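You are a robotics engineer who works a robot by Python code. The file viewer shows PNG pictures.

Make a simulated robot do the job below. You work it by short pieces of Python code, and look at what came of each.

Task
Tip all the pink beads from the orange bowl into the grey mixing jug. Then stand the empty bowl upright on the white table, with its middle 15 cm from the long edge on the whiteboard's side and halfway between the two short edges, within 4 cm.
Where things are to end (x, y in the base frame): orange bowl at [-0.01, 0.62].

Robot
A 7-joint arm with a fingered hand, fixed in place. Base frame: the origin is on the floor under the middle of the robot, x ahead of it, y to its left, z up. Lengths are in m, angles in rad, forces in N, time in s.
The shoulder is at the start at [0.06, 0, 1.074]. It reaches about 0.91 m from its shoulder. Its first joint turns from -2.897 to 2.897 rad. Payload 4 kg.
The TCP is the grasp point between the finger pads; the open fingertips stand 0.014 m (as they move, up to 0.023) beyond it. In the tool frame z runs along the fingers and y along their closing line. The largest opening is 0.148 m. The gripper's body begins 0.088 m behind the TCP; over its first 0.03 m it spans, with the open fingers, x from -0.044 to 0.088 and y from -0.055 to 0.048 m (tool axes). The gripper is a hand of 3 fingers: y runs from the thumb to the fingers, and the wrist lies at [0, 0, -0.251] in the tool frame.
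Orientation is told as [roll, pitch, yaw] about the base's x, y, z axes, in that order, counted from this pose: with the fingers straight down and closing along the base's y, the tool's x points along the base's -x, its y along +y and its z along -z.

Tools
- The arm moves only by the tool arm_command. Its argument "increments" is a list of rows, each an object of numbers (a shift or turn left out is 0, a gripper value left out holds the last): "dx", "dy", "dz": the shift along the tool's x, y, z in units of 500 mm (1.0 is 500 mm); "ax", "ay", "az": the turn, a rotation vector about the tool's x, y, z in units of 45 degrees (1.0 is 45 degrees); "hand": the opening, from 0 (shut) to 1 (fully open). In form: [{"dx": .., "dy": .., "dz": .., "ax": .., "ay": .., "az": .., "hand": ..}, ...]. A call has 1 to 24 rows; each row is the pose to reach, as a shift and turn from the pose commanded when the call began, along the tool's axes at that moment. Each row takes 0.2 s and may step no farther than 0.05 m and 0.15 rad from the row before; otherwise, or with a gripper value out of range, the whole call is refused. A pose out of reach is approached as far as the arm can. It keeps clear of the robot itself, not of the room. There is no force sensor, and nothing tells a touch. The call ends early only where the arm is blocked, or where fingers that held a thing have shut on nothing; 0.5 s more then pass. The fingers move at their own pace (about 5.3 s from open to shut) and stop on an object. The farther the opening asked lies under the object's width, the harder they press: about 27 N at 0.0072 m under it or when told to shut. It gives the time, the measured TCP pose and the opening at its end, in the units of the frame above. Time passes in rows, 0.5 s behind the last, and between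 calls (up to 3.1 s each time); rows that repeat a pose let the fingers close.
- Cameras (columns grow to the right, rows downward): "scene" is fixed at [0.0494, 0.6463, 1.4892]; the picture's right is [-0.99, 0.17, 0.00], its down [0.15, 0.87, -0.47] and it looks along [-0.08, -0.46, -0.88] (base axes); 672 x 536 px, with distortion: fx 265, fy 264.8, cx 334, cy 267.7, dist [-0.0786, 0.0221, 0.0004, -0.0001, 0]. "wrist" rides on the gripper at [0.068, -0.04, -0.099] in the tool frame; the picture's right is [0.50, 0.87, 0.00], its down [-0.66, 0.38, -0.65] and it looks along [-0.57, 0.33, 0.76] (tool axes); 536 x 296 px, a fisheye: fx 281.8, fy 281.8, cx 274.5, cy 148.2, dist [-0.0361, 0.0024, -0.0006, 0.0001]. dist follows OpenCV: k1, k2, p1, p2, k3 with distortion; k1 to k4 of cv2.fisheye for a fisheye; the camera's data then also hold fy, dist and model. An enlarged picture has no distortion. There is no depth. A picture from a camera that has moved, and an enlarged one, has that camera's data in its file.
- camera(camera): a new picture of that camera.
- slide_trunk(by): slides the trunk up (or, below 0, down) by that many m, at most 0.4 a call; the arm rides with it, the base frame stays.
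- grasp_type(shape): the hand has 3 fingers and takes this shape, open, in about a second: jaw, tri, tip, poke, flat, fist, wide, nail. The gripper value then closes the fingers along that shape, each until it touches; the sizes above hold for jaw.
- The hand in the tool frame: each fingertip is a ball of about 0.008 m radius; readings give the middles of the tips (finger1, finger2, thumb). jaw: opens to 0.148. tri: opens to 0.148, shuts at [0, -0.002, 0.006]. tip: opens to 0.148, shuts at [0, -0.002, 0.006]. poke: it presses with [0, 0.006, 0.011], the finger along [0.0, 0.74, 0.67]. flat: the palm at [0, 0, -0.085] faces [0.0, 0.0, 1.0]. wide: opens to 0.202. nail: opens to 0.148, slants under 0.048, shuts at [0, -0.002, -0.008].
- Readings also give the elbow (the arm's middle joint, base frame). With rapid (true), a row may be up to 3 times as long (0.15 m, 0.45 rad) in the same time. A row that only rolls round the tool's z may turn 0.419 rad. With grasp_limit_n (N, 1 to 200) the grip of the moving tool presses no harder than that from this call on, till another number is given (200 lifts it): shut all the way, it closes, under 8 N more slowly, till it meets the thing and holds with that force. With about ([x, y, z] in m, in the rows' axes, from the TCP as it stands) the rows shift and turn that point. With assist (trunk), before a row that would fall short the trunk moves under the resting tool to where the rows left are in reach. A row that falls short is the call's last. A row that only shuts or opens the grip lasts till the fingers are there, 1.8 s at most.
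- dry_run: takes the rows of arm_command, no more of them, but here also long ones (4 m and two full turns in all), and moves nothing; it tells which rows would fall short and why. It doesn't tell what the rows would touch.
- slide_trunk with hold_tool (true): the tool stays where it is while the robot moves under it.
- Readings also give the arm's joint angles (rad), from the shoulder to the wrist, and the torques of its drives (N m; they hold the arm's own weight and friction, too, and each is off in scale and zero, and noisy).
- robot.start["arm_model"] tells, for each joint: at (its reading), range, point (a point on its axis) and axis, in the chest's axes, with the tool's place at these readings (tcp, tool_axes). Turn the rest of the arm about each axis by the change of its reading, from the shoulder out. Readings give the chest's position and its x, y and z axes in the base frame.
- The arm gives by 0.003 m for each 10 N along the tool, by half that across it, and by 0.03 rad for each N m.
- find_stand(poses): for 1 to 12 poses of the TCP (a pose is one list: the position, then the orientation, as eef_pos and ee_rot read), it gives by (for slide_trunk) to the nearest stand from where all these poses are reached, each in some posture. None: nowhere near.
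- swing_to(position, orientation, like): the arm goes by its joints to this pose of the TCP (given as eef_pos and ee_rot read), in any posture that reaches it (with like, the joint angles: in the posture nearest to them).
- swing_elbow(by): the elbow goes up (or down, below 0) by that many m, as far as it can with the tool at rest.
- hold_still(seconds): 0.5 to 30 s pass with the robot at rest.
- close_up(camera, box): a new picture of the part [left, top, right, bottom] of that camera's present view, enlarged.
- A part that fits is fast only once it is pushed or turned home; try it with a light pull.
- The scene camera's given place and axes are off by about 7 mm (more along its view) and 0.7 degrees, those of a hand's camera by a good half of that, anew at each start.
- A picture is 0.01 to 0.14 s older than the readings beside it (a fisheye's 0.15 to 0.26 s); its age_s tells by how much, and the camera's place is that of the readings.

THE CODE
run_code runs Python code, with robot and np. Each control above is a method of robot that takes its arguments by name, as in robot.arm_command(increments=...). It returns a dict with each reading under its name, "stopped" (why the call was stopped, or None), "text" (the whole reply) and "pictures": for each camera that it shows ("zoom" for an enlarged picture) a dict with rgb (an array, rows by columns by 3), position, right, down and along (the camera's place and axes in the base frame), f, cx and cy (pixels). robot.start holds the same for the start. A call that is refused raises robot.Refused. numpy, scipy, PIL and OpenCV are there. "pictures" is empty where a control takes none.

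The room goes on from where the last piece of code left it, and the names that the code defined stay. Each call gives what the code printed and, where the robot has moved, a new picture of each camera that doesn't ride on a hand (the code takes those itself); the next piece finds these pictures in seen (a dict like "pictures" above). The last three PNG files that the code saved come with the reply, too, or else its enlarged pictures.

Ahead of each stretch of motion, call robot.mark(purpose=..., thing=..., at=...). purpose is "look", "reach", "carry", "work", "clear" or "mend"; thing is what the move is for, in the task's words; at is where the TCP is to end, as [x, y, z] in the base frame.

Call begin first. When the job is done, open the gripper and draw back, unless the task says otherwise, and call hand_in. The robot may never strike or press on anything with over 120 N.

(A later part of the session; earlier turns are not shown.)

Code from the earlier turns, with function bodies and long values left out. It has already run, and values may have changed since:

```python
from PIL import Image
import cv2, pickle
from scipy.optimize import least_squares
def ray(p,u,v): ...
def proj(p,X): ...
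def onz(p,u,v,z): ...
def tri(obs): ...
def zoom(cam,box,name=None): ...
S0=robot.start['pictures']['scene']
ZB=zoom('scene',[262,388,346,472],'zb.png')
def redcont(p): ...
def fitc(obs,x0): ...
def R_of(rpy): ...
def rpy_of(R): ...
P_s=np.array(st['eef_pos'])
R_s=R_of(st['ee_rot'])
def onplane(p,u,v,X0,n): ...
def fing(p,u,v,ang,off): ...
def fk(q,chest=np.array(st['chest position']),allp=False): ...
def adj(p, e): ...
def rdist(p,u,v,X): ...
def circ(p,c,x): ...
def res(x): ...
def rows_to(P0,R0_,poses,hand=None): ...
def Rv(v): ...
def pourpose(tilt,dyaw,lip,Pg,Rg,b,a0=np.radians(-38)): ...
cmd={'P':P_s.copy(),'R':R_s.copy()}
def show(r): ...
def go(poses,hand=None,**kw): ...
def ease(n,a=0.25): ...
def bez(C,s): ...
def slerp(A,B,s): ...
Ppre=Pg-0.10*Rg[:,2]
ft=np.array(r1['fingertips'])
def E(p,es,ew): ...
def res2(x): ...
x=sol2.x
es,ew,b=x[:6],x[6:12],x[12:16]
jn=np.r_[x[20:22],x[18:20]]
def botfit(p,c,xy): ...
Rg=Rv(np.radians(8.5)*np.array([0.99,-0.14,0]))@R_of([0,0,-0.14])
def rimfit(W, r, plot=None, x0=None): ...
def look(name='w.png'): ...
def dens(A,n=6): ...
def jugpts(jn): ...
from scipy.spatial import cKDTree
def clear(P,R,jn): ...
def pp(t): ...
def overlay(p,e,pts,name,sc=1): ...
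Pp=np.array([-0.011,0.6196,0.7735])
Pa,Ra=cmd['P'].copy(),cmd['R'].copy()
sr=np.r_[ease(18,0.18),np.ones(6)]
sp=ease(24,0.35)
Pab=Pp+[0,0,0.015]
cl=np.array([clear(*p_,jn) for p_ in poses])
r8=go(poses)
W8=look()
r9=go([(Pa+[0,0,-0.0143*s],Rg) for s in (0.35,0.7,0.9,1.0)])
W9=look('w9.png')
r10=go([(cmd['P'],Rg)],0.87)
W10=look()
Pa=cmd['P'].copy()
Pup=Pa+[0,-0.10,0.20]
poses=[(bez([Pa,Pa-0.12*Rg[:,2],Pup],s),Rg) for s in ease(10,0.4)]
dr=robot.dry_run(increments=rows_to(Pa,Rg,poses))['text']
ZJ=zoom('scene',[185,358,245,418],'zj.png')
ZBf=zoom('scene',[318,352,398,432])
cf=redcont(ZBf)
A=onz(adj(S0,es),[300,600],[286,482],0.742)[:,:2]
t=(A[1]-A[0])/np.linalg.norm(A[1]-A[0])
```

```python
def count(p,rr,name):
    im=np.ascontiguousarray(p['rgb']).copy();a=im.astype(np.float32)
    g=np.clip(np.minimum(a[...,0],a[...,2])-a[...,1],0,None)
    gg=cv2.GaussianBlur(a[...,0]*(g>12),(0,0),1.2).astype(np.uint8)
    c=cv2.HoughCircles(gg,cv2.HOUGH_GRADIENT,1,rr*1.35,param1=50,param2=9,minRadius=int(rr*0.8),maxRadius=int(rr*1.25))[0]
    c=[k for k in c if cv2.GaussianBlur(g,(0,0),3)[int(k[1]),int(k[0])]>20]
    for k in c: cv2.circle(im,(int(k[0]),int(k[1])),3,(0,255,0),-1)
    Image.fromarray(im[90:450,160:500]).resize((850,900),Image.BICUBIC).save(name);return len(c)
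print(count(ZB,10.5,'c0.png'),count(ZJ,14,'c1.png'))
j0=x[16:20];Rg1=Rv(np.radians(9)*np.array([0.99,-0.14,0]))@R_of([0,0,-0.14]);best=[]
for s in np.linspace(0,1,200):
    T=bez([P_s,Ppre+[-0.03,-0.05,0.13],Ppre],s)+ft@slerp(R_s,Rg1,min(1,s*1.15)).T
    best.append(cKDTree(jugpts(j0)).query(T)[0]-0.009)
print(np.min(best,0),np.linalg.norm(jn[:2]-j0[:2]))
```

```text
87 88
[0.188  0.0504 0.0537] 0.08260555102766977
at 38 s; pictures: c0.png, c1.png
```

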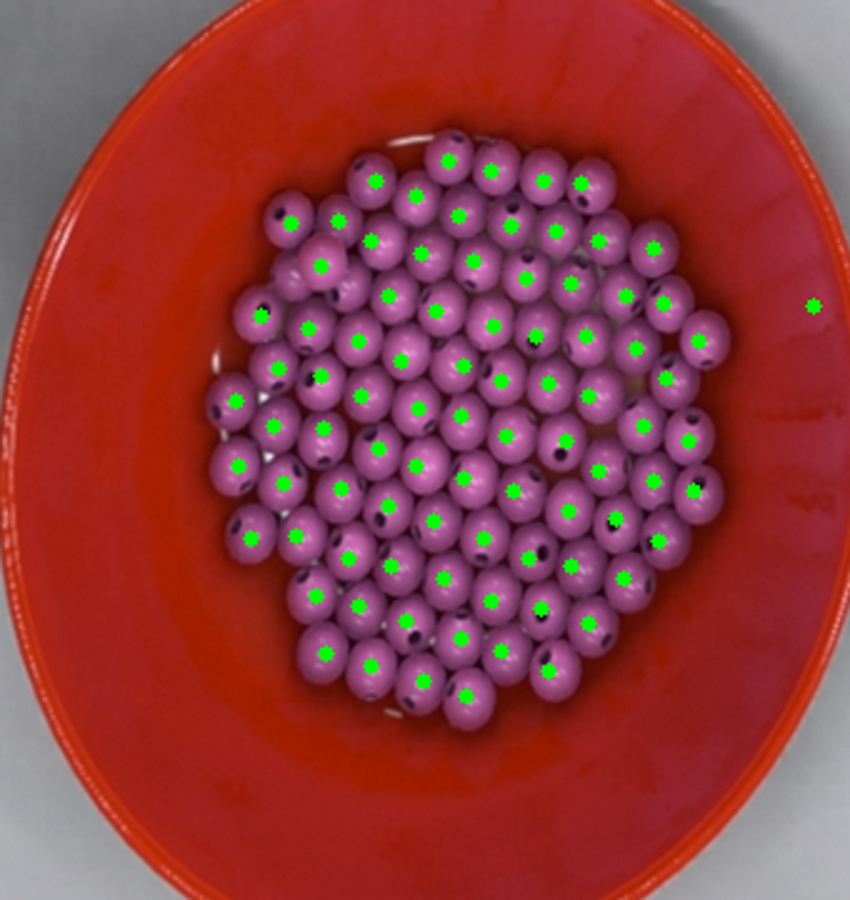

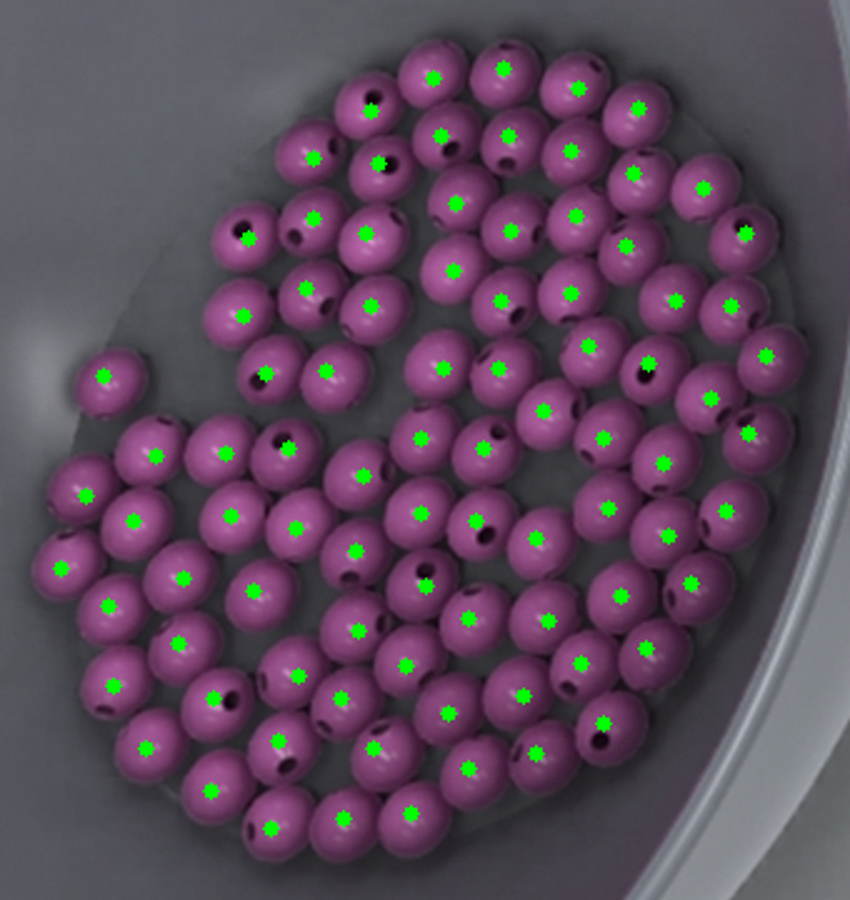

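Request:
hand_in()

```text
Handed in.
```

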